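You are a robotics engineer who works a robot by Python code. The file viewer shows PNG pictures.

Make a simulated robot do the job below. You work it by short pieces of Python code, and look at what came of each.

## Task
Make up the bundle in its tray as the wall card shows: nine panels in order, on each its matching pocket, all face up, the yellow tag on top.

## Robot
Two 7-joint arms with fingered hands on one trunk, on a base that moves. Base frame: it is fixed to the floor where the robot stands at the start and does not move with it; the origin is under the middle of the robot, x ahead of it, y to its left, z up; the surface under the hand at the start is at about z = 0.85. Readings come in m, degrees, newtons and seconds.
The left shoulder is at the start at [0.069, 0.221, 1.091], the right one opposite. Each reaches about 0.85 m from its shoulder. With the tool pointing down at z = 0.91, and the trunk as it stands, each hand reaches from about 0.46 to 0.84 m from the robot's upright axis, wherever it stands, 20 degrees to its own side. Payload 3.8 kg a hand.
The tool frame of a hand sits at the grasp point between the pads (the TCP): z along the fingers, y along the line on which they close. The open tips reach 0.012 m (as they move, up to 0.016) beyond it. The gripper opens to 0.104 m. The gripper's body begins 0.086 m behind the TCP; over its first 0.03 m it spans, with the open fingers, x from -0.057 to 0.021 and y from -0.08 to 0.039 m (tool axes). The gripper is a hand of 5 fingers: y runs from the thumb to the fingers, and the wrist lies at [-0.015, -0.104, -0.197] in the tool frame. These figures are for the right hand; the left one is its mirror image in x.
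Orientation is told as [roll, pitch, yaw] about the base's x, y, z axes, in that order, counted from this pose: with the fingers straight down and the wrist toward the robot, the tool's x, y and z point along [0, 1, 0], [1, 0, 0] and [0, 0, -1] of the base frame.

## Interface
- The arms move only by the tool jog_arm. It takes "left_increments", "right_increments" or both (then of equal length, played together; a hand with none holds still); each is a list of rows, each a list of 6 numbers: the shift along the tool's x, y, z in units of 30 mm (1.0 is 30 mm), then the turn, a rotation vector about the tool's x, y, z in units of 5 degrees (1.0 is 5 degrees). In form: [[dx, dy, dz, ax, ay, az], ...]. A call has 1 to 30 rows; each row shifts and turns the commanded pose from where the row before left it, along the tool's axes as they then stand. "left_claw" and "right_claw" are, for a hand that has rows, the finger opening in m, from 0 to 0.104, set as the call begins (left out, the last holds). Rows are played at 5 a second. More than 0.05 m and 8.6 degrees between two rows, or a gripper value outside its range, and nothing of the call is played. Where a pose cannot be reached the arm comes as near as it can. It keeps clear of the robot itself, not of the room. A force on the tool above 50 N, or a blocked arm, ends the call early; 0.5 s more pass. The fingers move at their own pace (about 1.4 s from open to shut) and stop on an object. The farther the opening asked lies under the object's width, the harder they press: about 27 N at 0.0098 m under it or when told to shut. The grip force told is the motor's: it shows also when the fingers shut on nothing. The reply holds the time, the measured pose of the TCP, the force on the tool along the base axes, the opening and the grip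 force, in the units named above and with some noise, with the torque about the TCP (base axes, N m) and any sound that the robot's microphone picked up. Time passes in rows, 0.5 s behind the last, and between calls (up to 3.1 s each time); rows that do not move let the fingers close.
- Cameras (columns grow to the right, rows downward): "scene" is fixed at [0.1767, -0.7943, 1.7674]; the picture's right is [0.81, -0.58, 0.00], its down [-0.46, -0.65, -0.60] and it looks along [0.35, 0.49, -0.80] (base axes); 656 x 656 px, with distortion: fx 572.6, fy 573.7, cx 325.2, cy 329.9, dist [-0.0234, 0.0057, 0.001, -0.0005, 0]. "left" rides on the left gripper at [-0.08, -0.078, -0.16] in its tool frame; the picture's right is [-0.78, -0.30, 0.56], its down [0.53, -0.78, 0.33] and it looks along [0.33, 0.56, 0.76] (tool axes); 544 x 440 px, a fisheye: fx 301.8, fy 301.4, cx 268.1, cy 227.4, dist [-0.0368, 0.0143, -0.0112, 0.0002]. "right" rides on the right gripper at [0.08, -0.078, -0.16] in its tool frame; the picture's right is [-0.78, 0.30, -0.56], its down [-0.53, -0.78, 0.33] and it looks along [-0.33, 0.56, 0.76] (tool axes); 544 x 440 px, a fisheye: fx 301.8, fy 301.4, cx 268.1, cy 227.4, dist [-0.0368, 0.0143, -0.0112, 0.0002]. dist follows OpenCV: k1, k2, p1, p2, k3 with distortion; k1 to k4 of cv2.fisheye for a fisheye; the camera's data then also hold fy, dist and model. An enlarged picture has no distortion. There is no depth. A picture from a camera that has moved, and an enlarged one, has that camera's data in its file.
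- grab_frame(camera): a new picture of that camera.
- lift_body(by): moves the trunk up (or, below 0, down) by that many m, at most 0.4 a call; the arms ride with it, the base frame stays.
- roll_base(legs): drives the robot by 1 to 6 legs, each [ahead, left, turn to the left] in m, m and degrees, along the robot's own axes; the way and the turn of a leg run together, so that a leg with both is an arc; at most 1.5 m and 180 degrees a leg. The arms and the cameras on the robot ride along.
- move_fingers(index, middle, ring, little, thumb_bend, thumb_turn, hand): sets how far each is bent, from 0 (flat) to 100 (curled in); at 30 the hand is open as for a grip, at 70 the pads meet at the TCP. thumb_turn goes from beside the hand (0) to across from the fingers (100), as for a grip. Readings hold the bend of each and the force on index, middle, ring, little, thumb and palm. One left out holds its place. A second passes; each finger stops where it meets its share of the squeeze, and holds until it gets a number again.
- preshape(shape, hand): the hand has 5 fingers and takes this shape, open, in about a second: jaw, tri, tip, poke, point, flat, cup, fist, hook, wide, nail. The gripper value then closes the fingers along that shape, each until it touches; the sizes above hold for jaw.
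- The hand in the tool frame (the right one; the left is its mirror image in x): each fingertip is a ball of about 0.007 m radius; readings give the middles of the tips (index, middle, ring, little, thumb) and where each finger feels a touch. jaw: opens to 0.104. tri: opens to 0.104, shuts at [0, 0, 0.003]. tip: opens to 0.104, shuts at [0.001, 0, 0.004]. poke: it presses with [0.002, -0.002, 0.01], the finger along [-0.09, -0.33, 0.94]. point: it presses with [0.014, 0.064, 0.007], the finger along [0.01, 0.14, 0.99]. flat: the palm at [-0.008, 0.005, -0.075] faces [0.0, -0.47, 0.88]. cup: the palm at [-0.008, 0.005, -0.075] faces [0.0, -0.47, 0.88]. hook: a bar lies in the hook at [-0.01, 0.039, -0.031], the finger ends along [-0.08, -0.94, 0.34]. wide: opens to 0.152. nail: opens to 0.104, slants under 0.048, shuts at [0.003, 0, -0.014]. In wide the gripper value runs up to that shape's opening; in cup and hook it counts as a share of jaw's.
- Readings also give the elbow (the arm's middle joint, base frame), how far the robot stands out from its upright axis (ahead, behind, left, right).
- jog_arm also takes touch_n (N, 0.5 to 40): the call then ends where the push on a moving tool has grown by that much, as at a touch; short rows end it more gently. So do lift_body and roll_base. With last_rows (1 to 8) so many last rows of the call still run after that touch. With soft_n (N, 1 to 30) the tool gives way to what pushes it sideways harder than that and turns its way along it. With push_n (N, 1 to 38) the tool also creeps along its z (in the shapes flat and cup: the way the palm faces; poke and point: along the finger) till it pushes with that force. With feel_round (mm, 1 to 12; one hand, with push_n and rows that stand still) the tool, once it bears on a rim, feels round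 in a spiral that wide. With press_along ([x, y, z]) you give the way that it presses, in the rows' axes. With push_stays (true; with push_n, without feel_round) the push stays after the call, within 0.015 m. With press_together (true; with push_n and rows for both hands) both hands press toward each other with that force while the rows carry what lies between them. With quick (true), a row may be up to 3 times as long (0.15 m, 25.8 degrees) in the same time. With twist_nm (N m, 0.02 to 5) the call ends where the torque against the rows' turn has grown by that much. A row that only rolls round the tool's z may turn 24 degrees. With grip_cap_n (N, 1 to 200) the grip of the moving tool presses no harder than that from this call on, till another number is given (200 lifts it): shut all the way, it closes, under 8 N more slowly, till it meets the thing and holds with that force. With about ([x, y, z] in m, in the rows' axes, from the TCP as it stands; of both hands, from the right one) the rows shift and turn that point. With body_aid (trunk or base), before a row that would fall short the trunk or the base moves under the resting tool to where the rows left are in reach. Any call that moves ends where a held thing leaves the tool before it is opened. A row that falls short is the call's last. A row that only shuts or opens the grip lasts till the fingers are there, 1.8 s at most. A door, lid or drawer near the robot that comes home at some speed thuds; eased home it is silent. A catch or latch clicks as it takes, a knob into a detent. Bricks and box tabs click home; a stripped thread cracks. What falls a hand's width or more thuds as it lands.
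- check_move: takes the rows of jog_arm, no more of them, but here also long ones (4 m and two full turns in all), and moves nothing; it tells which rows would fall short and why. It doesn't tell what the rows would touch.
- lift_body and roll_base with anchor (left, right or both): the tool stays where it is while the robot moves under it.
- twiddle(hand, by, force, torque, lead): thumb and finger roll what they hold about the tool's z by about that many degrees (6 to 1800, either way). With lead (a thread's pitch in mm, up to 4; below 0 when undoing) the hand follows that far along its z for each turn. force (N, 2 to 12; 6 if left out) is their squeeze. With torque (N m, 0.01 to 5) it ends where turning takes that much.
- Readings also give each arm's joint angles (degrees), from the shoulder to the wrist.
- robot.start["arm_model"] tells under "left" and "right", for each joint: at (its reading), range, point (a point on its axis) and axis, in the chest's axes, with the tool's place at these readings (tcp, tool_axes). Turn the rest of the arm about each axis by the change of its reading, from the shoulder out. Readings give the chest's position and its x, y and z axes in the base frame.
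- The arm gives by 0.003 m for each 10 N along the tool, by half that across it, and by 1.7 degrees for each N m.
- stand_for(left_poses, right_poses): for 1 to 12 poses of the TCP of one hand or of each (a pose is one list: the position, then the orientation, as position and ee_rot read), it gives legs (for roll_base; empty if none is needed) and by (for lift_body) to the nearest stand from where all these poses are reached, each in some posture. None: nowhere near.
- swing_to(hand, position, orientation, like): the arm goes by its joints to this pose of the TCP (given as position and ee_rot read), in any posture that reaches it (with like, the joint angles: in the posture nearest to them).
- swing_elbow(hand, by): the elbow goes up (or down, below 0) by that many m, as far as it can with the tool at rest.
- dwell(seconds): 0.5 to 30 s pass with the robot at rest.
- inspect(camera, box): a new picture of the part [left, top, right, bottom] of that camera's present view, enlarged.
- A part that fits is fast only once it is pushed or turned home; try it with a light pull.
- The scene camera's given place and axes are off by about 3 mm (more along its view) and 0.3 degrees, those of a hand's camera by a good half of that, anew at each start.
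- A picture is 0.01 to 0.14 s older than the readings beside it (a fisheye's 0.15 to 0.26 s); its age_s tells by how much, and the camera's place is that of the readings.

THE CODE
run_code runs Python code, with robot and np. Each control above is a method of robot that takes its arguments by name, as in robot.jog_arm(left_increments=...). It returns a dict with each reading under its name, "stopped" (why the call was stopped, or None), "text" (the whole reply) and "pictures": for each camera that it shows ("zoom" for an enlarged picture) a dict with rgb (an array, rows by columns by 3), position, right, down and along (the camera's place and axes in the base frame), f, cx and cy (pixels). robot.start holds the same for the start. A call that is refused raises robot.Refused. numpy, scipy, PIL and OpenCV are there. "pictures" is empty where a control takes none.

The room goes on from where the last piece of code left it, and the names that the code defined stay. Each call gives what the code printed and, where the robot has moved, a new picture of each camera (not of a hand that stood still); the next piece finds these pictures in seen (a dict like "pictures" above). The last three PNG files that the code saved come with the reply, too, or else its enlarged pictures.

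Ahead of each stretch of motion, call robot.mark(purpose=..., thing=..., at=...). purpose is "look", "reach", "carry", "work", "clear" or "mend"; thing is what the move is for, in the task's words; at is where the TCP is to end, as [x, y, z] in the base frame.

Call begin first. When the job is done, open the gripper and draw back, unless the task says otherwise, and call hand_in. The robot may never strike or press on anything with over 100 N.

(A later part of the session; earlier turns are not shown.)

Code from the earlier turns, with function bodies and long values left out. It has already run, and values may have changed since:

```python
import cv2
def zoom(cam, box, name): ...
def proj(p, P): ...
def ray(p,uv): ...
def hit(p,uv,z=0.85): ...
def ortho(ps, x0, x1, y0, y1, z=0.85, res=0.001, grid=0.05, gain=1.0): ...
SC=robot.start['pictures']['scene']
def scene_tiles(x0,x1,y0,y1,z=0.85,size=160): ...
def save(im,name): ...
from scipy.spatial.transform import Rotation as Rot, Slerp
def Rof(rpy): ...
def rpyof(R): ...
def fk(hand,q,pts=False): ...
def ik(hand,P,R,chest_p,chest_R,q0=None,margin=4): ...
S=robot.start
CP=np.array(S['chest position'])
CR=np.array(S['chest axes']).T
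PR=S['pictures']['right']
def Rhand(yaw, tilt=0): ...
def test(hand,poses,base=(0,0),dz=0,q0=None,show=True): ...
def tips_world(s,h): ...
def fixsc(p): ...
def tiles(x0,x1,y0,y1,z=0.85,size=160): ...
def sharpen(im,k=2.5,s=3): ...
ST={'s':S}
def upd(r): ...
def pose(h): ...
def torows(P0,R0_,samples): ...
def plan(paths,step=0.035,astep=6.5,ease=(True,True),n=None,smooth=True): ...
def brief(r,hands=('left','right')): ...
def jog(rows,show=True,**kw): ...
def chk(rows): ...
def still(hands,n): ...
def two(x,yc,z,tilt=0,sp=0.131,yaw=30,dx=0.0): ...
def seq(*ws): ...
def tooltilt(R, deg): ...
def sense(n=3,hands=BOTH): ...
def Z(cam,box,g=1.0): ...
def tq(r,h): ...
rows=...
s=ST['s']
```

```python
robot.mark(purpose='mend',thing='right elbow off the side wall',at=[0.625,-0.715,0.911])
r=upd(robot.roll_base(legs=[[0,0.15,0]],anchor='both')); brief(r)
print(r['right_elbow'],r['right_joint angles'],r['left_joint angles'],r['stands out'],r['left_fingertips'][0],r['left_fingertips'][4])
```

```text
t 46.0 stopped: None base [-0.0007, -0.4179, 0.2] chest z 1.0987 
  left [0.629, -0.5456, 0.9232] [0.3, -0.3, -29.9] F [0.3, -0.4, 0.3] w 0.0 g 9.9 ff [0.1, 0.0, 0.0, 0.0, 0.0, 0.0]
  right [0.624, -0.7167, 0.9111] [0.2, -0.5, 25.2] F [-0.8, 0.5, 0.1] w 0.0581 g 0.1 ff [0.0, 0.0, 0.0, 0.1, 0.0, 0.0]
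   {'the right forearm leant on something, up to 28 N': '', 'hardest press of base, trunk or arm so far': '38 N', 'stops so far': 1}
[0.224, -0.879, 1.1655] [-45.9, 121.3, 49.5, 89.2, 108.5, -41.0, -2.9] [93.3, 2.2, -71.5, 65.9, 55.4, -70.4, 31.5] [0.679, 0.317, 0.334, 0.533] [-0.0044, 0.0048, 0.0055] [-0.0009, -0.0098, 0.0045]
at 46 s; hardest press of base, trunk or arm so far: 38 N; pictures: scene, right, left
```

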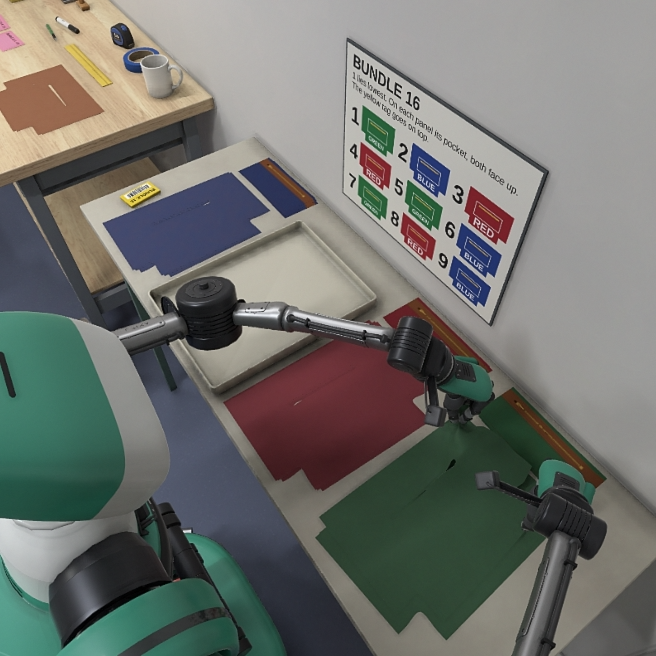

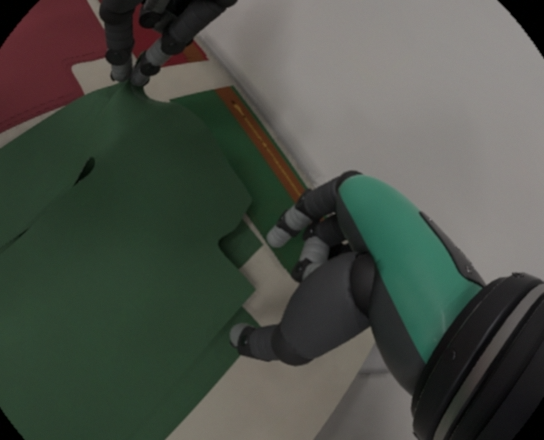

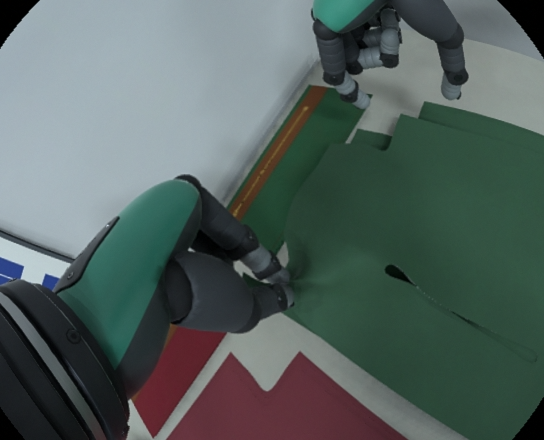

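```python
robot.mark(purpose='carry',thing='green panel 1',at=[0.53,-0.575,1.10])
rows=plan({'left':[([0.615,-0.55,0.98],Rhand(-30)),([0.53,-0.575,1.10],Rhand(-30,8))],
           'right':[([0.625,-0.78,0.93],Rhand(25)),([0.62,-0.80,0.95],Rhand(25))]},step=0.025)
print(chk(rows)[:200])
r=jog(rows); print(r['right_elbow'],r['left_fingertips'][0],r['left_fingertips'][4])
save(Z('scene',[280,300,620,640],1.4),'o2.png')
```

```text
every row is in reach
left fingertips at the last pose, as now bent (base frame): [[0.532, -0.578, 1.096], [0.524, -0.563, 1.16], [0.529, -0.549, 1.167], [0.534, -0.538, 1.173], [0.522, -0.569, 1.096]
t 48.7 stopped: None base [-0.0007, -0.418, 0.2] chest z 1.0962 
  left [0.5308, -0.5726, 1.1013] [3.9, -7.1, -30.2] F [-0.7, 0.2, -0.5] w 0.0 g 10.3 ff [0.0, 0.1, 0.0, 0.0, 0.0, 0.1]
  right [0.6206, -0.8004, 0.9507] [-0.1, -0.1, 25.2] F [-0.3, -0.3, -0.5] w 0.0581 g 0.1 ff [0.0, 0.0, 0.0, 0.1, 0.0, 0.0]
   {"left joints allow a turn about the tool's z of": [90.0, -70.0], "right joints allow a turn about the tool's z of": [130.0, -60.0], 'hardest press of base, trunk or arm so far': '38 N', 'stops so far': 1}
[0.2022, -0.8905, 1.1566] [-0.0044, 0.0048, 0.0055] [-0.0009, -0.0098, 0.0045]
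at 49 s; hardest press of base, trunk or arm so far: 38 N; pictures: scene, right, left, o2.png
```

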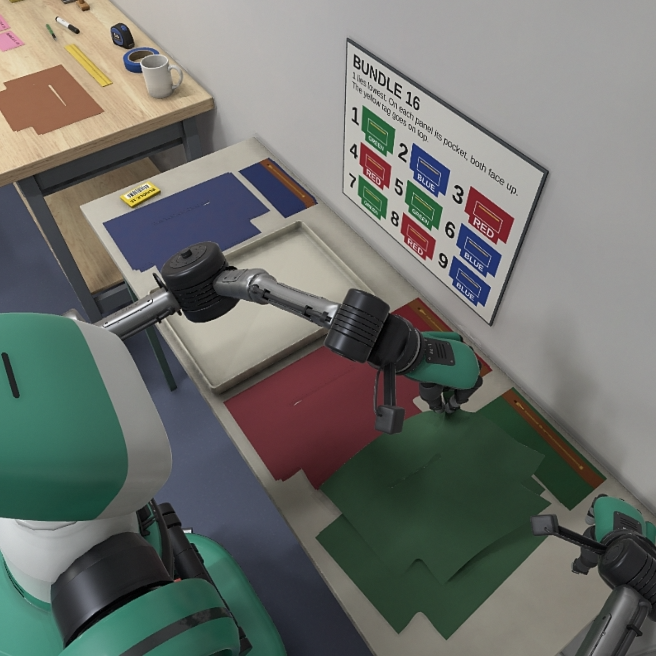

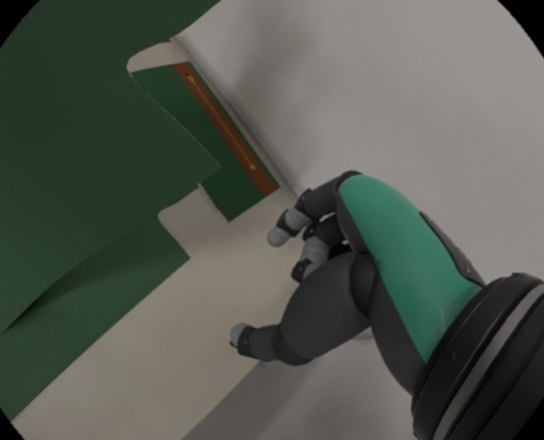

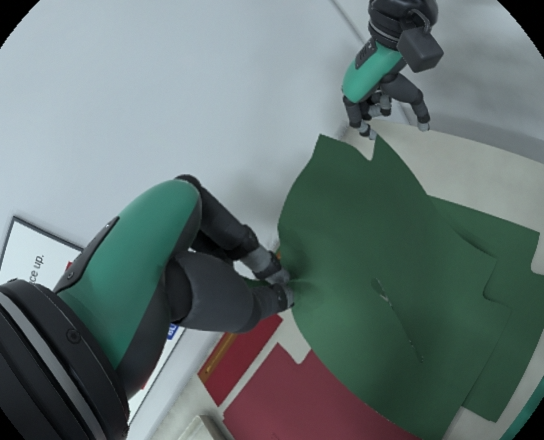

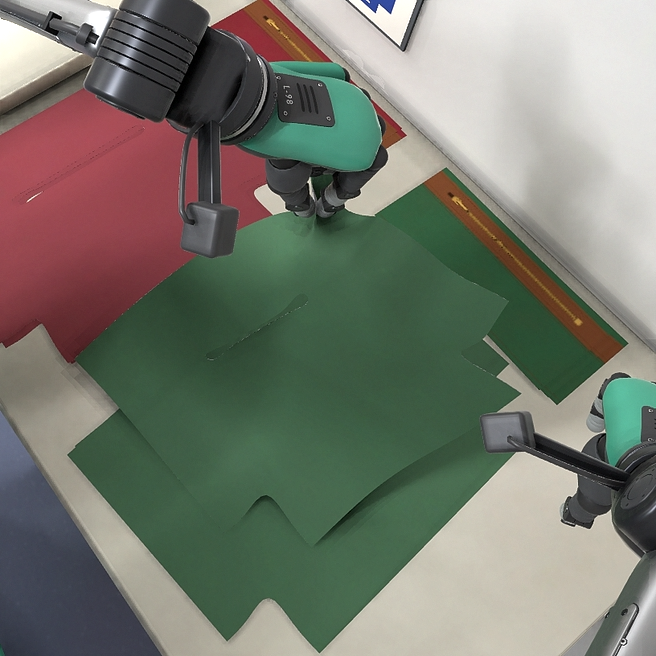

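```python
robot.mark(purpose='carry',thing='green panel 1',at=[0.50,-0.56,1.23])
rows=plan({'left':[([0.50,-0.56,1.23],Rhand(-30,12))]},step=0.025)
print(chk(rows)[:200])
r=jog(rows); print(r['left_fingertips'][0],r['left_fingertips'][4],r['left_joint angles'])
save(Z('scene',[280,300,620,640],1.4),'o2.png')
```

```text
every row is in reach
left fingertips at the last pose, as now bent (base frame): [[0.502, -0.566, 1.225], [0.49, -0.551, 1.288], [0.494, -0.536, 1.296], [0.498, -0.525, 1.302], [0.492, -0.556, 1.224]
t 51.1 stopped: None base [-0.0007, -0.418, 0.2] chest z 1.1016 
  left [0.498, -0.5598, 1.2303] [5.9, -10.2, -30.5] F [0.6, 0.3, -0.5] w 0.0 g 9.8 ff [0.1, 0.0, 0.1, 0.0, 0.0, 0.0]
   {"left joints allow a turn about the tool's z of": [80.0, -60.0], 'hardest press of base, trunk or arm so far': '38 N', 'stops so far': 1}
[-0.0044, 0.0048, 0.0055] [-0.0009, -0.0098, 0.0045] [124.3, -1.2, -59.2, 74.1, 65.9, -94.9, 39.9]
at 51 s; hardest press of base, trunk or arm so far: 38 N; pictures: scene, left, o2.png
```

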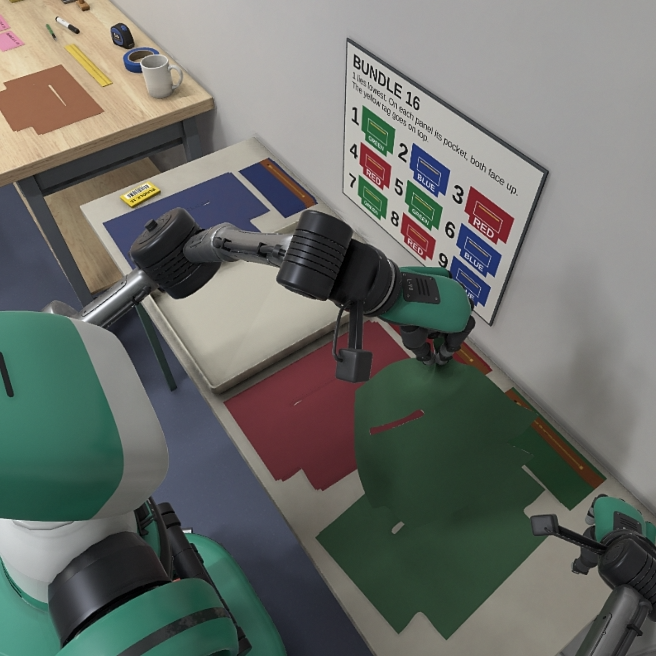

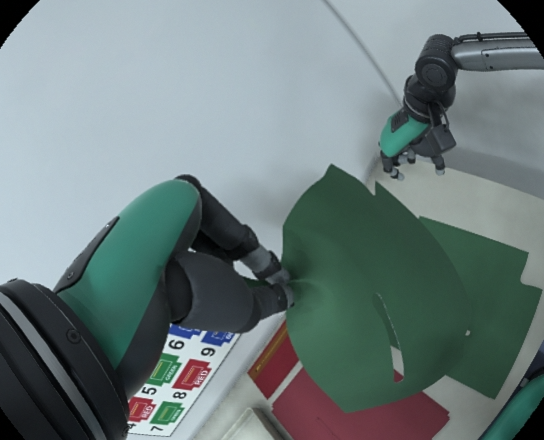

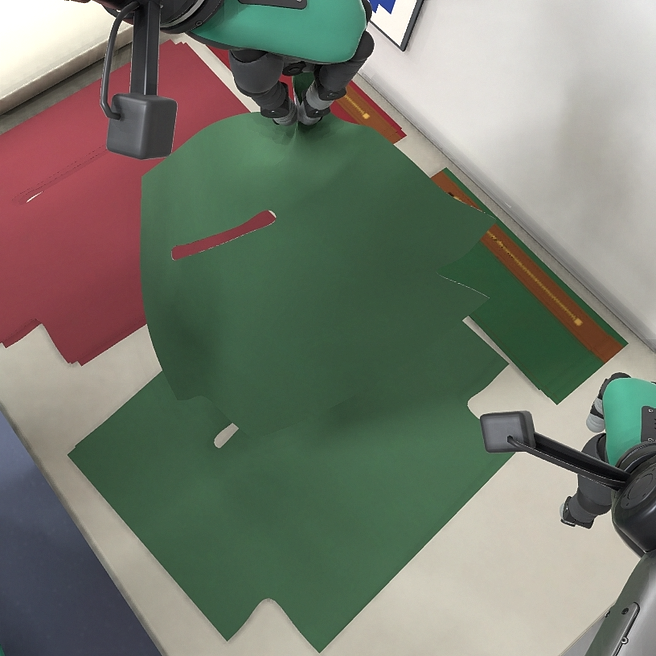

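```python
def tri(obs):
    A=np.zeros((3,3));b=np.zeros(3)
    for p,uv in obs:
        D=ray(p,uv); M=np.eye(3)-np.outer(D,D); A+=M; b+=M@p['position']
    X=np.linalg.solve(A,b)
    err=[np.linalg.norm(np.cross(X-p['position'],ray(p,uv))) for p,uv in obs]
    return X,max(err)
zs=fixsc(robot.inspect(camera='scene',box=[280,300,620,640])['pictures']['zoom'])
zl=robot.inspect(camera='left',box=[400,270,520,390])['pictures']['zoom']
zr=robot.grab_frame(camera='right')['pictures']['right']
pl=seen['left']
for n,a,b in (('nearleft',(142,176),(345,412)),('C',(489,296),(376,181)),('D',(497,217),(332,164))):
    X,e=tri([(zs,a),(pl,b)]); print(n,np.round(X,3),np.round(X-pose('left')[0],3),round(e,4))
save(np.hstack([sharpen(np.clip(zl['rgb']*1.8,0,255).astype(np.uint8)),cv2.resize(np.clip(zr['rgb']*1.8,0,255).astype(np.uint8),(673,544))]),'o1.png')
```

```text
nearleft [ 0.517 -0.398  0.913] [ 0.019  0.162 -0.317] 0.0011
C [ 0.563 -0.693  1.116] [ 0.065 -0.133 -0.114] 0.0004
D [ 0.568 -0.671  1.181] [ 0.07  -0.111 -0.049] 0.0006
at 54 s; hardest press of base, trunk or arm so far: 38 N; pictures: o1.png
```

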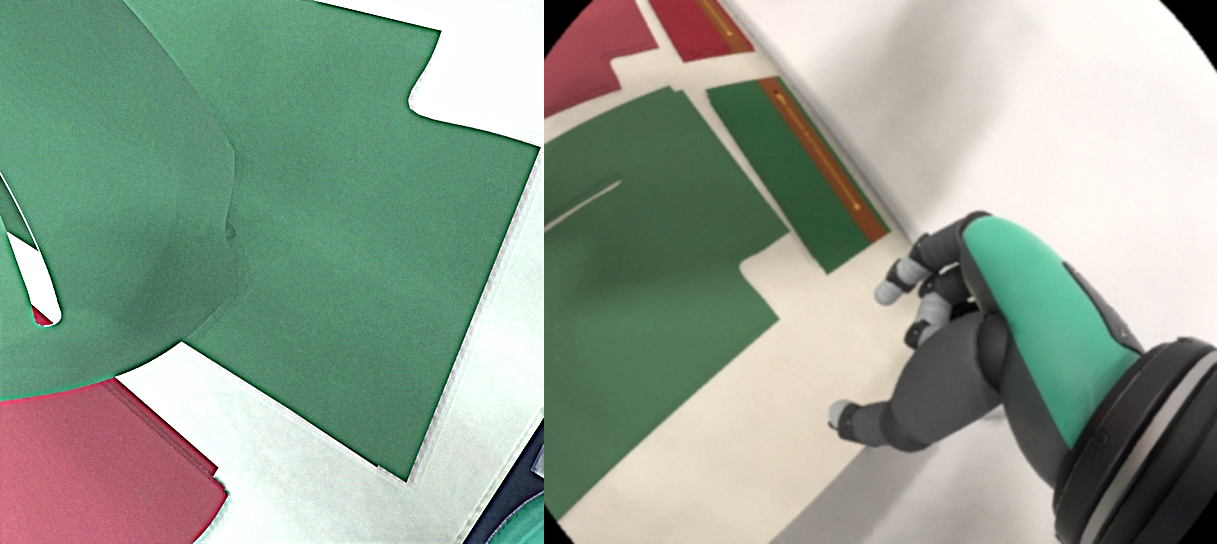

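```python
def onsphere(p,uv,C,rad):
    D=ray(p,uv); o=p['position']-C; b=o@D; disc=b*b-(o@o-rad*rad)
    t=-b+np.sqrt(max(disc,0)); return p['position']+t*D
C=pose('left')[0]
for n,a,rad in (('nearleft',(142,176),0.285),('A',(180,400),0.32),('B',(245,437),0.30)):
    print(n,np.round(onsphere(zs,a,C,rad)-C,3))
for n,p,a,rad in (('nearleft',pl,(345,412),0.285),('A',zl,(232,297),0.32),('B',zl,(234,150),0.30)):
    print(n,np.round(onsphere(p,a,C,rad)-C,3))
Tg=tiles(0.3,0.81,-0.82,-0.47,size=140)
save(ortho(Tg,0.3,0.81,-0.82,-0.47,z=0.852,res=0.0006,grid=0.05,gain=1.6),'o2.png')
```

```text
nearleft [-0.007  0.133 -0.252]
A [-0.085 -0.023 -0.308]
B [-0.07  -0.08  -0.281]
nearleft [-0.002  0.133 -0.252]
A [-0.091 -0.019 -0.306]
B [-0.065 -0.085 -0.28 ]
at 57 s; hardest press of base, trunk or arm so far: 38 N; pictures: o2.png
```

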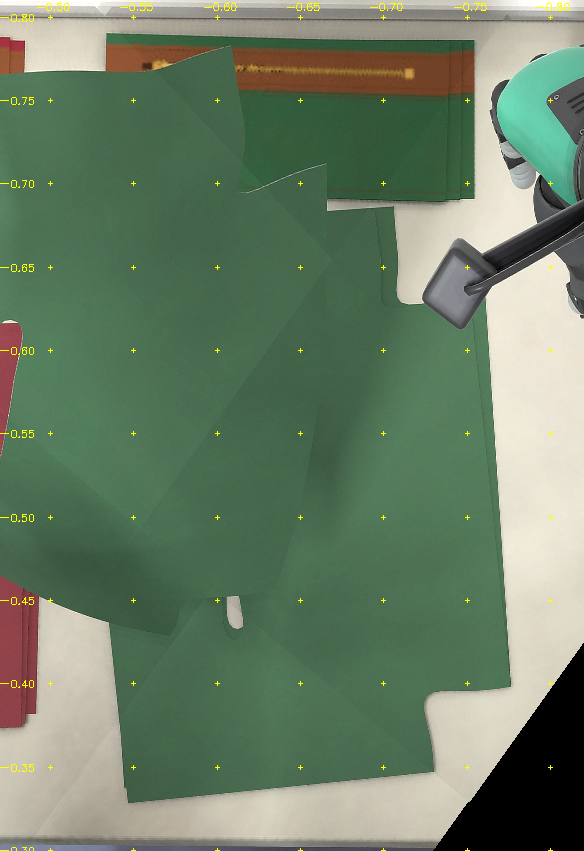

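```python
robot.mark(purpose='carry',thing='green panel 1',at=[0.651,0.004,0.868])
rows=plan({'left':[([0.47,-0.35,1.23],Rhand(-25,12)),([0.445,-0.15,1.215],Rhand(-20,12)),([0.455,-0.115,1.17],Rhand(-19,12)),([0.51,-0.07,1.11],Rhand(-20,10))]},step=0.03)
print(len(rows['left']),chk(rows)[:200])
r=jog(rows); print(r['left_fingertips'][0],r['left_fingertips'][4],r['left_joint angles'])
save(Z('scene',[130,160,430,460],1.3),'o2.png')
```

```text
21 every row is in reach
left fingertips at the last pose, as now bent (base frame): [[0.516, -0.075, 1.105], [0.503, -0.061, 1.168], [0.505, -0.045, 1.175], [0.507, -0.034, 1.181], [0.504, -0.068, 1.104
t 61.9 stopped: None base [-0.0007, -0.418, 0.2] chest z 1.1019 
  left [0.5126, -0.0704, 1.1094] [3.6, -9.2, -20.3] F [0.1, 0.0, 0.2] w 0.0 g 10.1 ff [0.0, 0.0, 0.1, 0.0, 0.1, 0.0]
   {"left joints allow a turn about the tool's z of": [90.0, -160.0], 'hardest press of base, trunk or arm so far': '38 N', 'stops so far': 1}
[-0.0044, 0.0048, 0.0055] [-0.0009, -0.0098, 0.0045] [94.7, 81.0, -48.3, 107.9, 91.1, -77.8, 6.3]
at 62 s; hardest press of base, trunk or arm so far: 38 N; pictures: scene, left, o2.png
```

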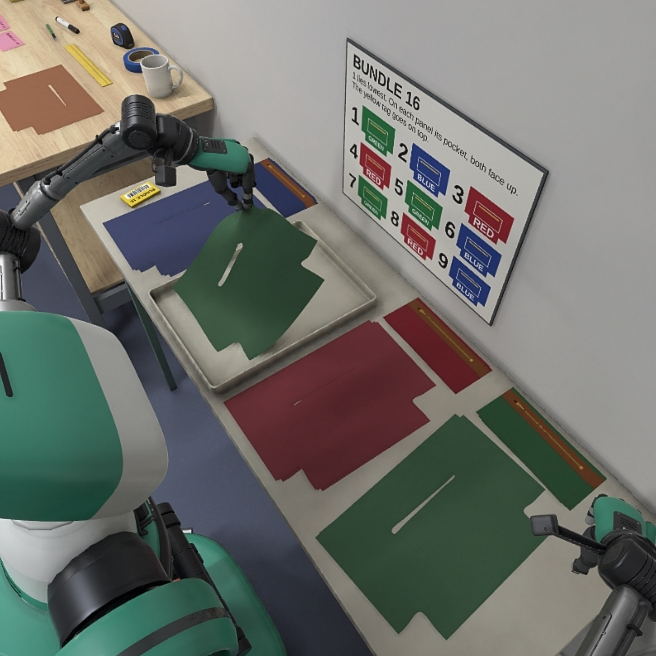

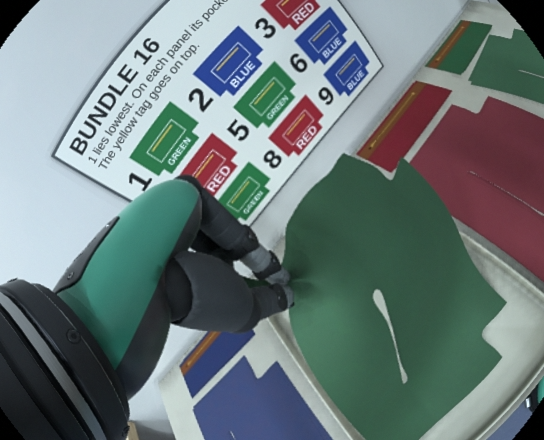

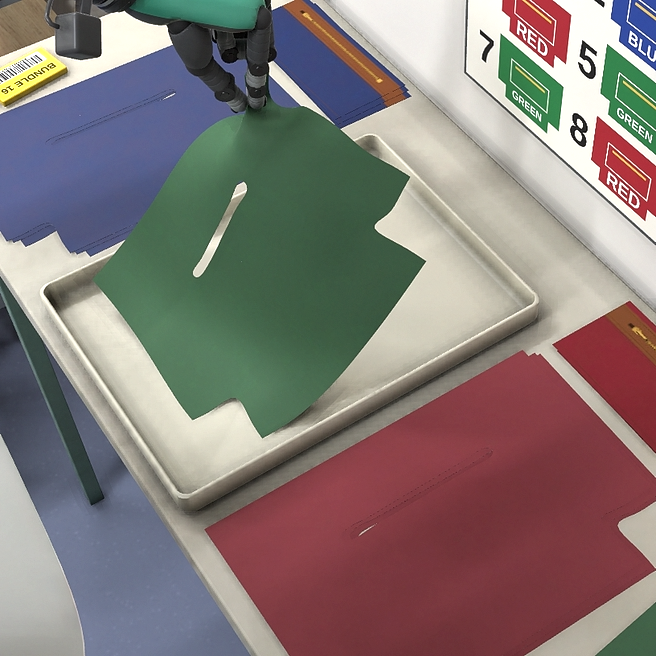

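```python
def trayview(z=0.854,res=0.0006,gain=1.3,name='o1.png',sh=0,extra=None):
    T=tiles(0.30,0.74,-0.26,0.10,size=130)
    im=ortho(T,0.30,0.74,-0.26,0.10,z=z,res=res,grid=0.05,gain=gain)
    if extra is not None: im=np.hstack([im,ortho(extra,0.30,0.74,-0.26,0.10,z=z,res=res,grid=0.05,gain=gain)])
    if sh: im=sharpen(im,sh)
    save(im,name); return T
T=trayview(extra=seen['left'])
```

```text
at 62 s; hardest press of base, trunk or arm so far: 38 N; pictures: o1.png
```

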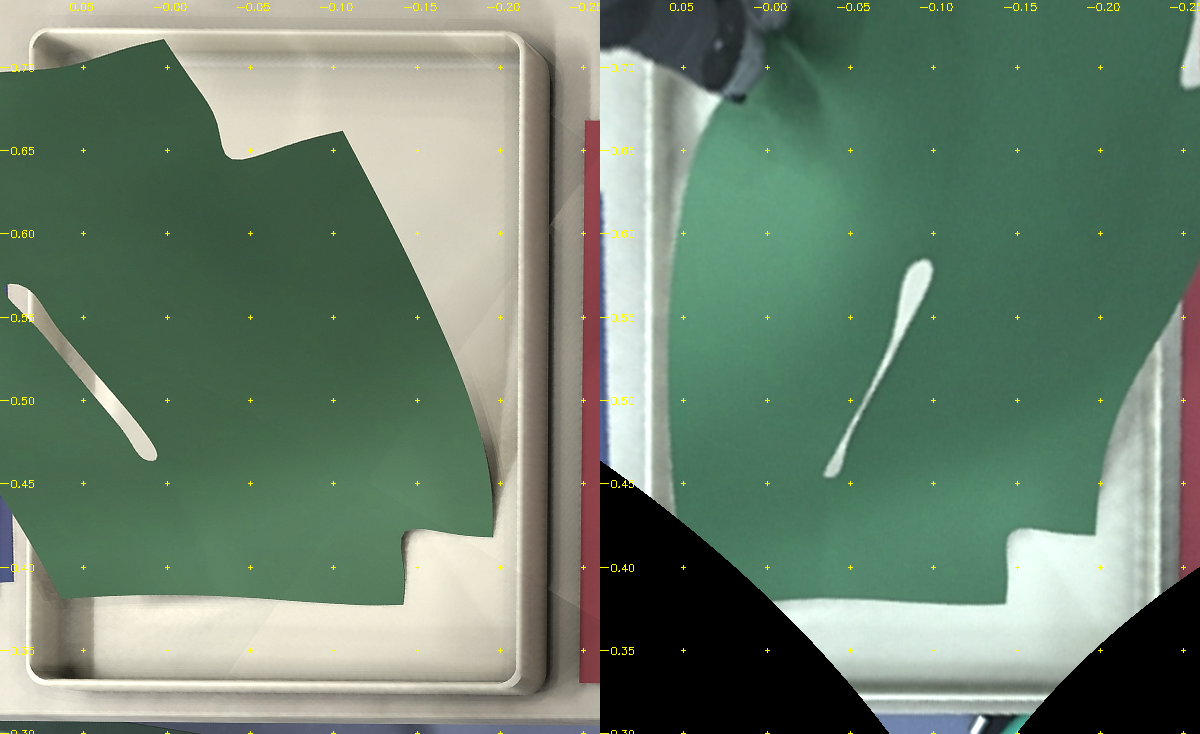

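```python
rows=plan({'left':[([0.585,-0.028,0.995],Rhand(-25,5)),([0.638,-0.002,0.895],Rhand(-30,0))]},step=0.028)
r=jog(rows)
T=trayview(extra=seen['left'])
save(Z('scene',[130,160,430,460],1.3),'o2.png')
```

```text
t 65.3 stopped: None base [-0.0008, -0.418, 0.2] chest z 1.1003 
  left [0.6383, -0.003, 0.8946] [-0.2, -0.1, -30.2] F [0.5, -0.2, 0.0] w 0.0 g 9.6 ff [0.0, 0.0, 0.1, 0.1, 0.0, 0.0]
   {"left joints allow a turn about the tool's z of": [30.0, -150.0], 'hardest press of base, trunk or arm so far': '38 N', 'stops so far': 1}
at 65 s; hardest press of base, trunk or arm so far: 38 N; pictures: scene, left, o1.png, o2.png
```

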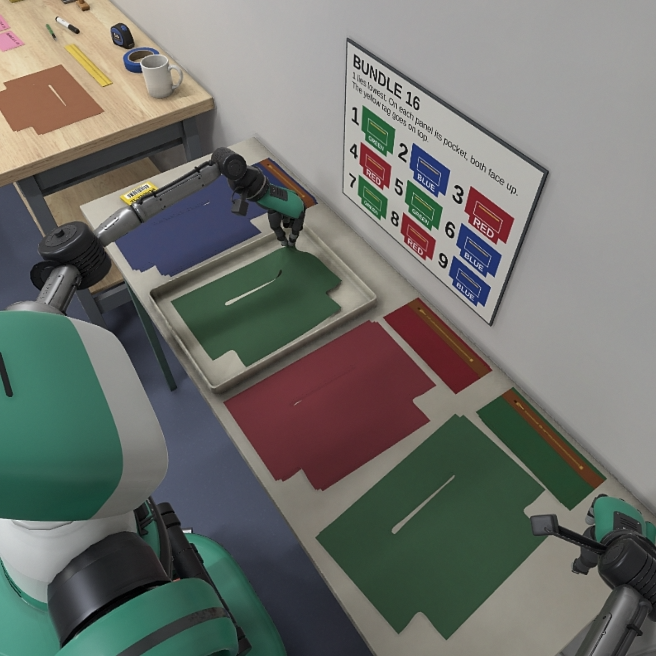

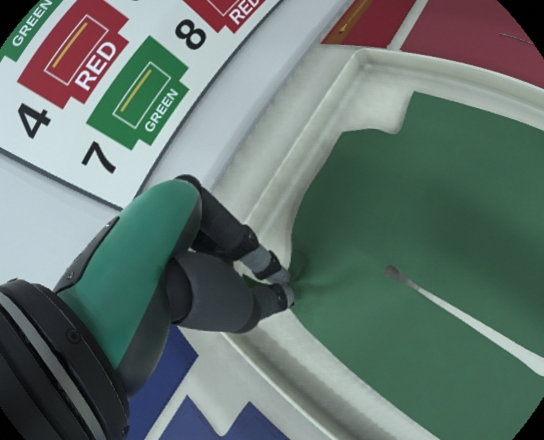

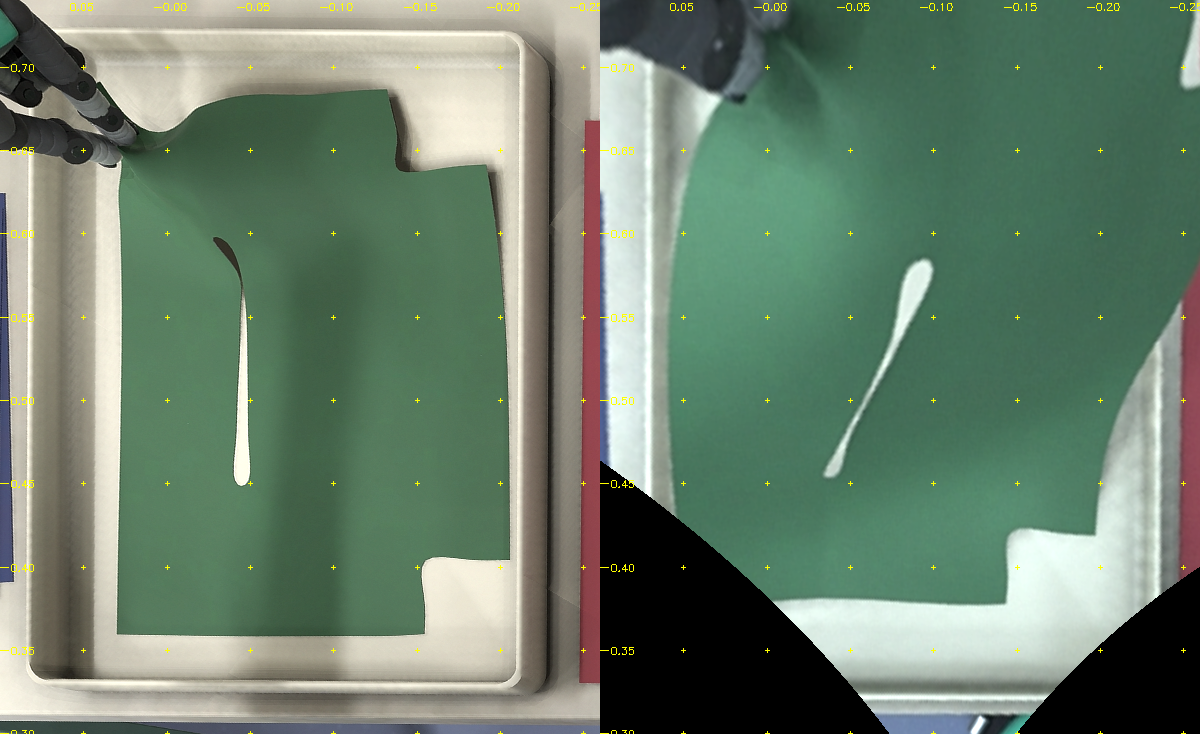

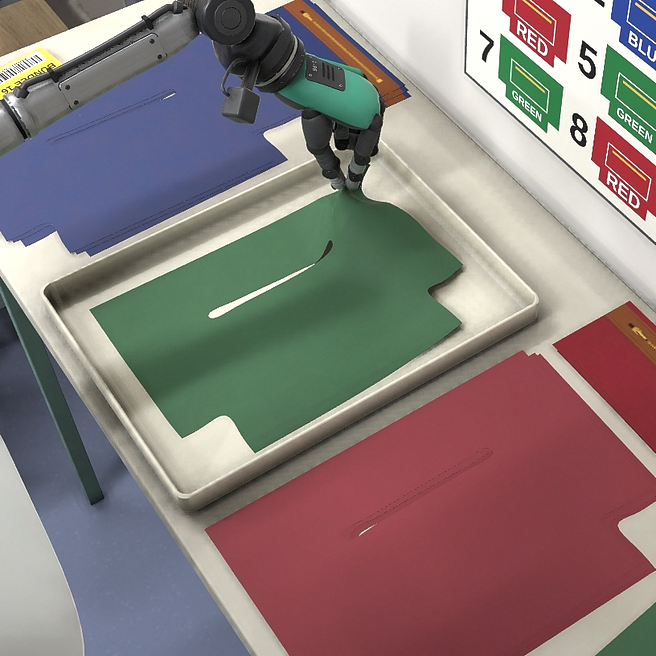

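```python
r=jog(plan({'left':[([0.632,-0.001,0.873],Rhand(-30,0))]},n=3))
robot.mark(purpose='clear',thing='green panel 1',at=[0.62,0.02,0.97])
rows=plan({'left':[([0.62,0.02,0.97],Rhand(-30,0))]},n=5)
rows['left']=[[0.]*6]*2+rows['left']
r=jog(rows,left_claw=0.065)
T=trayview()
Tg=tiles(0.55,0.81,-0.79,-0.49,size=120)
save(ortho(Tg,0.55,0.81,-0.79,-0.49,z=0.853,res=0.0004,grid=0.02,gain=1.6),'o2.png')
```

```text
t 66.1 stopped: None base [-0.0007, -0.418, 0.2] chest z 1.1002 
  left [0.6311, -0.0006, 0.8743] [-0.1, -0.1, -30.2] F [-0.4, -0.6, 0.5] w 0.0 g 10.3 ff [0.1, 0.0, 0.1, 0.1, 0.1, 0.0]
   {"left joints allow a turn about the tool's z of": [40.0, -150.0], 'hardest press of base, trunk or arm so far': '38 N', 'stops so far': 1}
t 68.8 stopped: None base [-0.0007, -0.418, 0.2] chest z 1.0982 
  left [0.6199, 0.0193, 0.969] [0.4, -0.1, -29.7] F [0.6, -0.2, -0.2] w 0.0693 g 0.0 ff [0.1, 0.0, 0.0, 0.1, 0.0, 0.0]
   {"left joints allow a turn about the tool's z of": [40.0, -150.0], 'hardest press of base, trunk or arm so far': '38 N', 'stops so far': 1}
at 69 s; hardest press of base, trunk or arm so far: 38 N; pictures: scene, left, o1.png, o2.png
```

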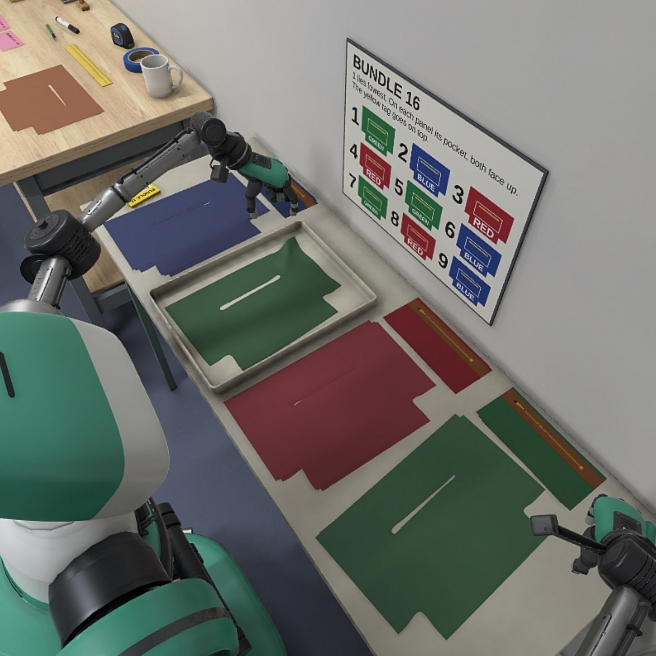

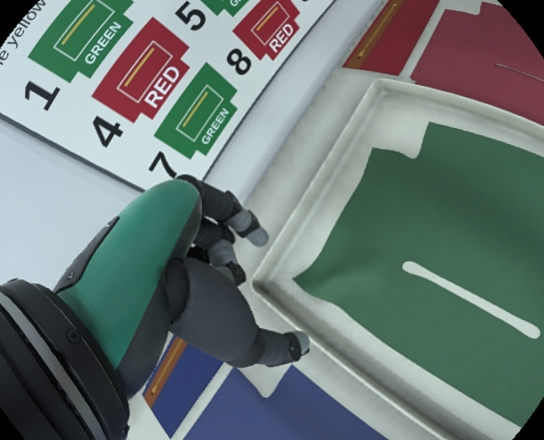

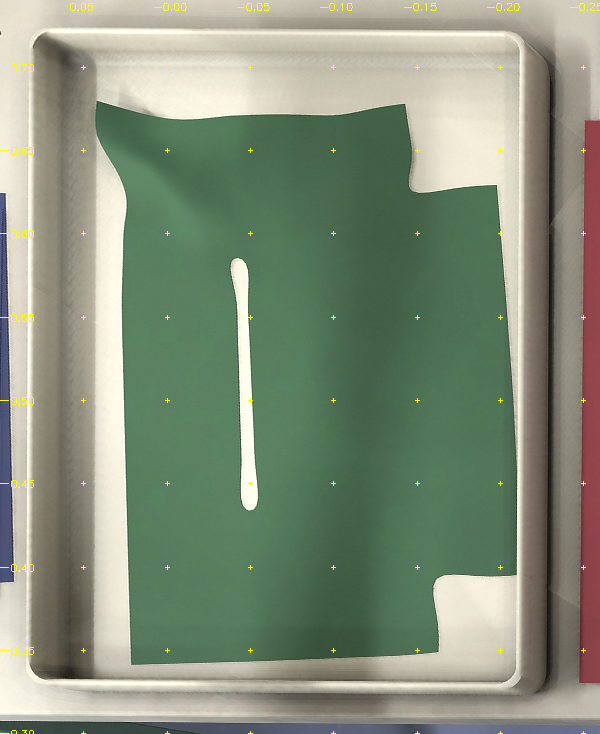

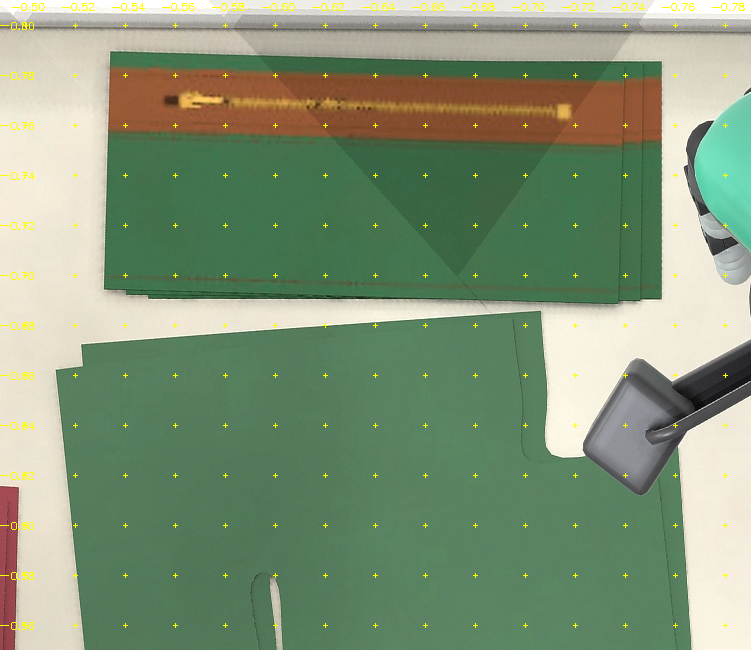

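```python
save(np.hstack([Z('scene',[255,215,335,295],1.4),cv2.resize(Z('left',[260,210,400,350],1.5),(656,656))]),'o1.png')
def Rlean(yaw,lean):
    # lean about the closing axis (tool y) so that the fingers point forward (+x)
    R=Rof([0,0,yaw]); 
    best=None
    for sg in (1,-1):
        Q=R@Rot.from_euler('y',sg*lean,degrees=True).as_matrix()
        if best is None or Q[0,2]>best[0,2]: best=Q
    return best
s=ST['s']; qn=[70,40,-45,80,50,-70,20]
for yaw,lean in ((-90,25),(-90,35),(-60,25),(-45,20),(90,20),(0,0)):
    R=Rlean(yaw,lean)
    print(yaw,lean,'cam x',round(0.735+(R@np.array([0.08,-0.078,-0.16]))[0],3),'wrist x',round(0.735+(R@np.array([-0.015,-0.104,-0.197]))[0],3))
    test('right',[([0.735,-0.636,0.862],R)],base=(0,-0.418),q0=qn)
    test('right',[([0.735,-0.636,0.862],R),([0.735,-0.365,0.862],R),([0.517,-0.07,0.87],Rot.from_euler('z',90,degrees=True).as_matrix()@R)],base=(0,-0.3),q0=qn)
```

```text
-90 25 cam x 0.74 wrist x 0.638
right [ 0.74 -0.64  0.86] [ 79.  11. -51.  53.   7. -98. 121.] 0.0 [ 0.34 -0.67  0.99]
right [ 0.74 -0.64  0.86] [ 75.  24. -46.  58.   9. -92. 113.] 0.0 [ 0.32 -0.62  0.99]
right [ 0.74 -0.36  0.86] [ 94. -19. -68.  11.  21. -87. 130.] 3.7 [ 0.33 -0.4   1.06]
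right [ 0.52 -0.07  0.87] [ 60. -10. -57.  86.  13. -82.  74.] 0.0 [ 0.29 -0.45  0.92]
-90 35 cam x 0.709 wrist x 0.61
right [ 0.74 -0.64  0.86] [ 70.  14. -46.  64.  -3. -95. 126.] 0.0 [ 0.33 -0.69  0.96]
right [ 0.74 -0.64  0.86] [ 67.  27. -40.  69.   1. -88. 119.] 0.0 [ 0.3  -0.63  0.95]
right [ 0.74 -0.36  0.86] [ 87.  -6. -71.  39.  15. -94. 142.] 0.0 [ 0.35 -0.46  1.02]
right [ 0.52 -0.07  0.87] [ 82.   5. -82.  91.  33. -63. 102.] 0.0 [ 0.35 -0.52  1.  ]
-60 25 cam x 0.7 wrist x 0.599
right [ 0.74 -0.64  0.86] [ 68.  23. -42.  73.  11. -84.  94.] 0.0 [ 0.31 -0.73  0.95]
right [ 0.74 -0.64  0.86] [ 66.  34. -37.  72.  19. -76.  86.] 0.0 [ 0.29 -0.67  0.96]
right [ 0.74 -0.36  0.86] [ 82.   8. -64.  59.  19. -86. 112.] 0.0 [ 0.35 -0.53  1.  ]
right [ 0.52 -0.07  0.87] [ 76.   1. -67.  79.  51. -62.  48.] 0.0 [ 0.34 -0.5   0.97]
-45 20 cam x 0.694 wrist x 0.604
right [ 0.74 -0.64  0.86] [ 68.  24. -40.  72.  19. -79.  76.] 0.0 [ 0.31 -0.74  0.96]
right [ 0.74 -0.64  0.86] [ 69.  37. -39.  69.  30. -71.  68.] 0.0 [ 0.29 -0.68  0.98]
right [ 0.74 -0.36  0.86] [ 80.  10. -60.  61.  22. -81.  93.] 0.0 [ 0.35 -0.55  1.  ]
right [ 0.52 -0.07  0.87] [ 76.  -4. -62.  71.  59. -65.  24.] 0.0 [ 0.33 -0.48  0.98]
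90 20 cam x 0.605 wrist x 0.682
right [ 0.74 -0.64  0.86] [  91.   14.  -32.   16.   73.  -80. -105.] 0.0 [ 0.36 -0.69  1.06]
right [ 0.74 -0.64  0.86] [  96.   25.  -66.   11.  109.  -78. -116.] 19.7 [ 0.34 -0.62  1.07]
right [ 0.74 -0.36  0.86] [ 94.   9. -71.  28. 104. -65. -87.] 0.0 [ 0.36 -0.54  1.06]
right [ 0.52 -0.07  0.87] [  99.  -19.  -90.   30.  127.  -90. -137.] 45.0 [ 0.34 -0.4   1.08]
0 0 cam x 0.657 wrist x 0.631
right [ 0.74 -0.64  0.86] [ 78.  27. -50.  62.  43. -69.  24.] 0.0 [ 0.32 -0.75  1.  ]
right [ 0.74 -0.64  0.86] [ 78.  35. -45.  55.  51. -65.   9.] 0.0 [ 0.31 -0.67  1.01]
right [ 0.74 -0.36  0.86] [ 85.  11. -62.  54.  39. -69.  39.] 0.0 [ 0.35 -0.55  1.02]
right [ 0.52 -0.07  0.87] [ 87. -10. -70.  54.  84. -67. -33.] 0.0 [ 0.34 -0.44  1.03]
at 69 s; hardest press of base, trunk or arm so far: 38 N; pictures: o1.png
```

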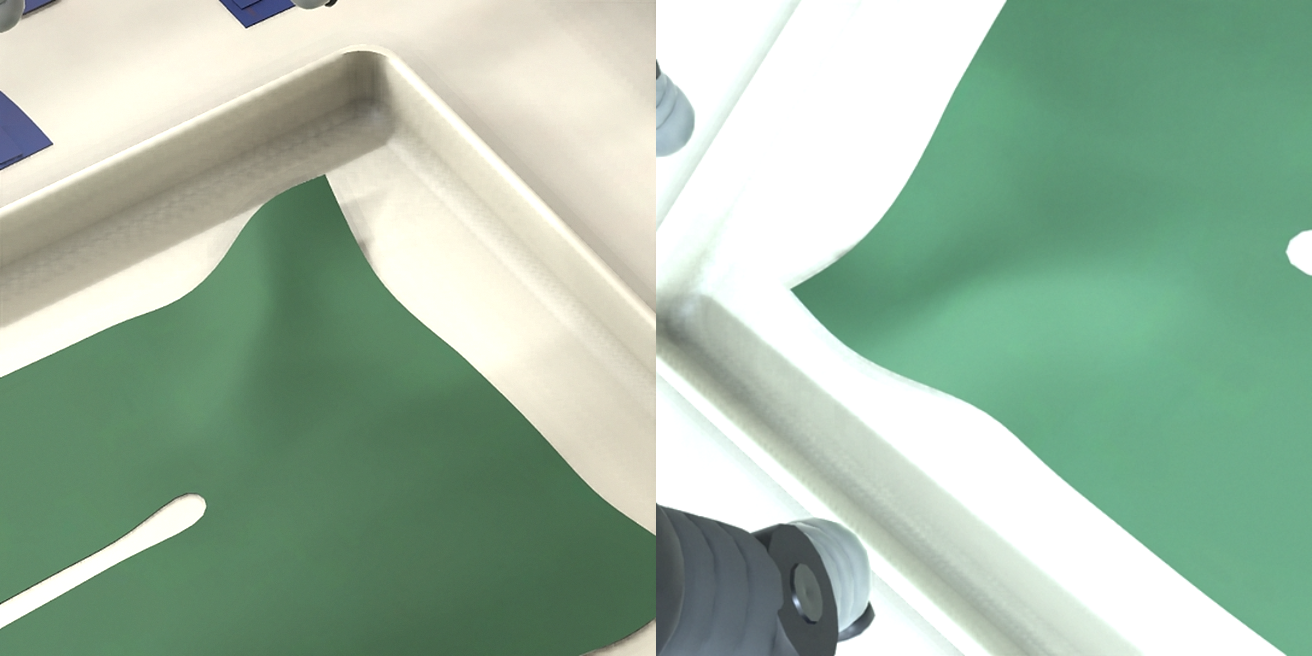

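```python
s=ST['s']; q0=np.array(s['right_joint angles']); print(q0, s['right_position'])
HP=np.array([[0,0,0.012],[0.02,0.07,-0.03],[-0.058,0.05,-0.06],[0.10,-0.078,-0.16],[0,-0.06,0],[-0.015,-0.104,-0.197]])
def simswing(hand,qa,qb,base):
    cp=CP+np.array([base[0],base[1],0]); out=[]
    for t in np.linspace(0,1,11):
        q=qa+(qb-qa)*t; p,R,pts=fk(hand,q,True)
        W=(HP@R.T+p)@CR.T+cp; el=CR@pts[3]+cp
        print(round(t,1),np.round(CR@p+cp,3),'maxx %.3f minz %.3f miny %.3f'%(W[:,0].max(),W[:,2].min(),W[:,1].min()),np.round(el,2))
for tgt in ([0.68,-0.636,0.97],[0.62,-0.636,1.0]):
    qb,e=ik('right',tgt,Rlean(-90,25),CP+[0.04,-0.22,0],CR,[70,45,-40,80,20,-80,90]); print(np.round(qb),e)
    simswing('right',q0,qb,(0.04,-0.22))
```

```text
[-43.8 115.6  52.4  80.4 115.8 -50.8 -18.3] [0.6204, -0.8003, 0.9509]
[  79.   52.  -49.   89.   29. -105.  113.] 0.006573491336429816
0.0 [ 0.657 -0.603  0.95 ] maxx 0.727 minz 0.938 miny -0.660 [ 0.24 -0.69  1.16]
0.1 [ 0.621 -0.685  0.96 ] maxx 0.689 minz 0.948 miny -0.734 [ 0.2  -0.71  1.16]
0.2 [ 0.581 -0.747  0.955] maxx 0.656 minz 0.943 miny -0.814 [ 0.17 -0.72  1.15]
0.3 [ 0.547 -0.787  0.936] maxx 0.622 minz 0.924 miny -0.867 [ 0.15 -0.73  1.12]
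0.4 [ 0.525 -0.805  0.909] maxx 0.596 minz 0.897 miny -0.893 [ 0.14 -0.73  1.09]
0.5 [ 0.521 -0.803  0.881] maxx 0.583 minz 0.869 miny -0.892 [ 0.14 -0.73  1.06]
0.6 [ 0.535 -0.785  0.86 ] maxx 0.593 minz 0.849 miny -0.872 [ 0.16 -0.72  1.03]
0.7 [ 0.563 -0.755  0.854] maxx 0.628 minz 0.843 miny -0.837 [ 0.19 -0.71  1.01]
0.8 [ 0.602 -0.719  0.868] maxx 0.663 minz 0.857 miny -0.792 [ 0.22 -0.7   1.01]
0.9 [ 0.643 -0.678  0.907] maxx 0.691 minz 0.895 miny -0.750 [ 0.26 -0.68  1.01]
1.0 [ 0.68  -0.636  0.97 ] maxx 0.703 minz 0.959 miny -0.706 [ 0.3  -0.66  1.03]
[  79.   62.  -49.  103.   37. -111.  116.] 0.0004474700849890733
0.0 [ 0.657 -0.603  0.95 ] maxx 0.727 minz 0.938 miny -0.660 [ 0.24 -0.69  1.16]
0.1 [ 0.62  -0.667  0.96 ] maxx 0.687 minz 0.948 miny -0.714 [ 0.21 -0.71  1.16]
0.2 [ 0.582 -0.716  0.96 ] maxx 0.657 minz 0.948 miny -0.780 [ 0.18 -0.72  1.16]
0.3 [ 0.549 -0.748  0.949] maxx 0.625 minz 0.937 miny -0.825 [ 0.15 -0.73  1.14]
0.4 [ 0.527 -0.763  0.933] maxx 0.600 minz 0.921 miny -0.849 [ 0.14 -0.73  1.11]
0.5 [ 0.518 -0.762  0.916] maxx 0.584 minz 0.904 miny -0.851 [ 0.14 -0.73  1.09]
0.6 [ 0.524 -0.75   0.904] maxx 0.581 minz 0.892 miny -0.837 [ 0.15 -0.73  1.06]
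0.7 [ 0.541 -0.728  0.903] maxx 0.604 minz 0.891 miny -0.810 [ 0.17 -0.72  1.05]
0.8 [ 0.567 -0.7    0.917] maxx 0.627 minz 0.905 miny -0.774 [ 0.2  -0.72  1.03]
0.9 [ 0.595 -0.669  0.949] maxx 0.642 minz 0.938 miny -0.740 [ 0.23 -0.7   1.04]
1.0 [ 0.62  -0.636  1.   ] maxx 0.643 minz 0.989 miny -0.706 [ 0.26 -0.69  1.05]
at 69 s; hardest press of base, trunk or arm so far: 38 N; pictures: none, as the robot has not moved
```

```python
def roll_to(x,y,**kw):
    b=ST['s']['robot x, y, heading']; h=np.radians(b[2]); d=np.array([x-b[0],y-b[1]])
    a=d[0]*np.cos(h)+d[1]*np.sin(h); l=-d[0]*np.sin(h)+d[1]*np.cos(h)
    r=upd(robot.roll_base(legs=[[float(a),float(l),0.0]],**kw)); brief(r); return r
_brief=brief
def brief(r,hands=('left','right')):
    print('t',r.get('t'),'stopped:',r.get('stopped'),'base',r.get('robot x, y, heading'))
    for h in hands:
        print(' ',h,r[h+'_position'],r[h+'_ee_rot'],'F',r[h+'_contact_force'],'mF',r.get(h+'_mean force'),'w',r[h+'_gripper_width'],'g',r[h+'_grasp_force'])
    ex={k:v for k,v in r.items() if k not in S and 'joints allow' not in k and 'mean force' not in k and k!='stops so far' and not (k.startswith('hardest') and v=='38 N')}
    if ex: print('  ',ex)
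robot.mark(purpose='reach',thing='green pocket 1',at=[0.738,-0.636,0.862])
r=roll_to(0.04,-0.22)
Rt=Rlean(-75,25); tgt=[0.63,-0.63,1.02]
qb,e=ik('right',tgt,Rt,CP+[0.04,-0.22,0],CR,[79,62,-49,103,37,-100,100]); print(np.round(qb),e)
r=upd(robot.swing_to(hand='right',position=tgt,orientation=[float(v) for v in rpyof(Rt)],like=[float(v) for v in qb])); brief(r)
print(r['right_joint angles'],r['right_elbow'])
rows=plan({'right':[([0.725,-0.636,0.90],Rlean(-91.6,25)),([0.738,-0.636,0.868],Rlean(-91.6,25))]}); print(chk(rows))
```

```text
t 70.8 stopped: None base [0.0382, -0.2173, 0.0]
  left [0.6594, 0.223, 0.9674] [0.2, -0.2, -29.5] F [-0.2, 0.3, 0.4] mF None w 0.0693 g 0.1
  right [0.6619, -0.5961, 0.9497] [-0.2, -0.2, 25.4] F [-0.3, -0.1, 0.3] mF None w 0.0581 g 0.0
[  79.   65.  -45.  104.   42. -101.  103.] 2.903940754107864e-05
t 75.9 stopped: None base [0.0382, -0.2178, 0.0]
  left [0.6594, 0.2207, 0.9681] [0.5, 0.0, -29.6] F [-0.3, -0.1, -0.2] mF None w 0.0693 g 0.0
  right [0.6308, -0.6287, 1.0202] [25.0, 0.0, -75.0] F [0.2, 0.1, 0.5] mF None w 0.0581 g 0.1
[75.3, 64.9, -40.6, 104.7, 40.9, -102.7, 102.0] [0.2501, -0.6956, 1.0459]
every row is in reach
right fingertips at the last pose, as now bent (base frame): [[0.738, -0.674, 0.864], [0.709, -0.633, 0.906], [0.691, -0.629, 0.908], [0.679, -0.628, 0.909], [0.74, -0.599, 0.865]]
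at 76 s; hardest press of base, trunk or arm so far: 38 N; pictures: scene, right, left
```

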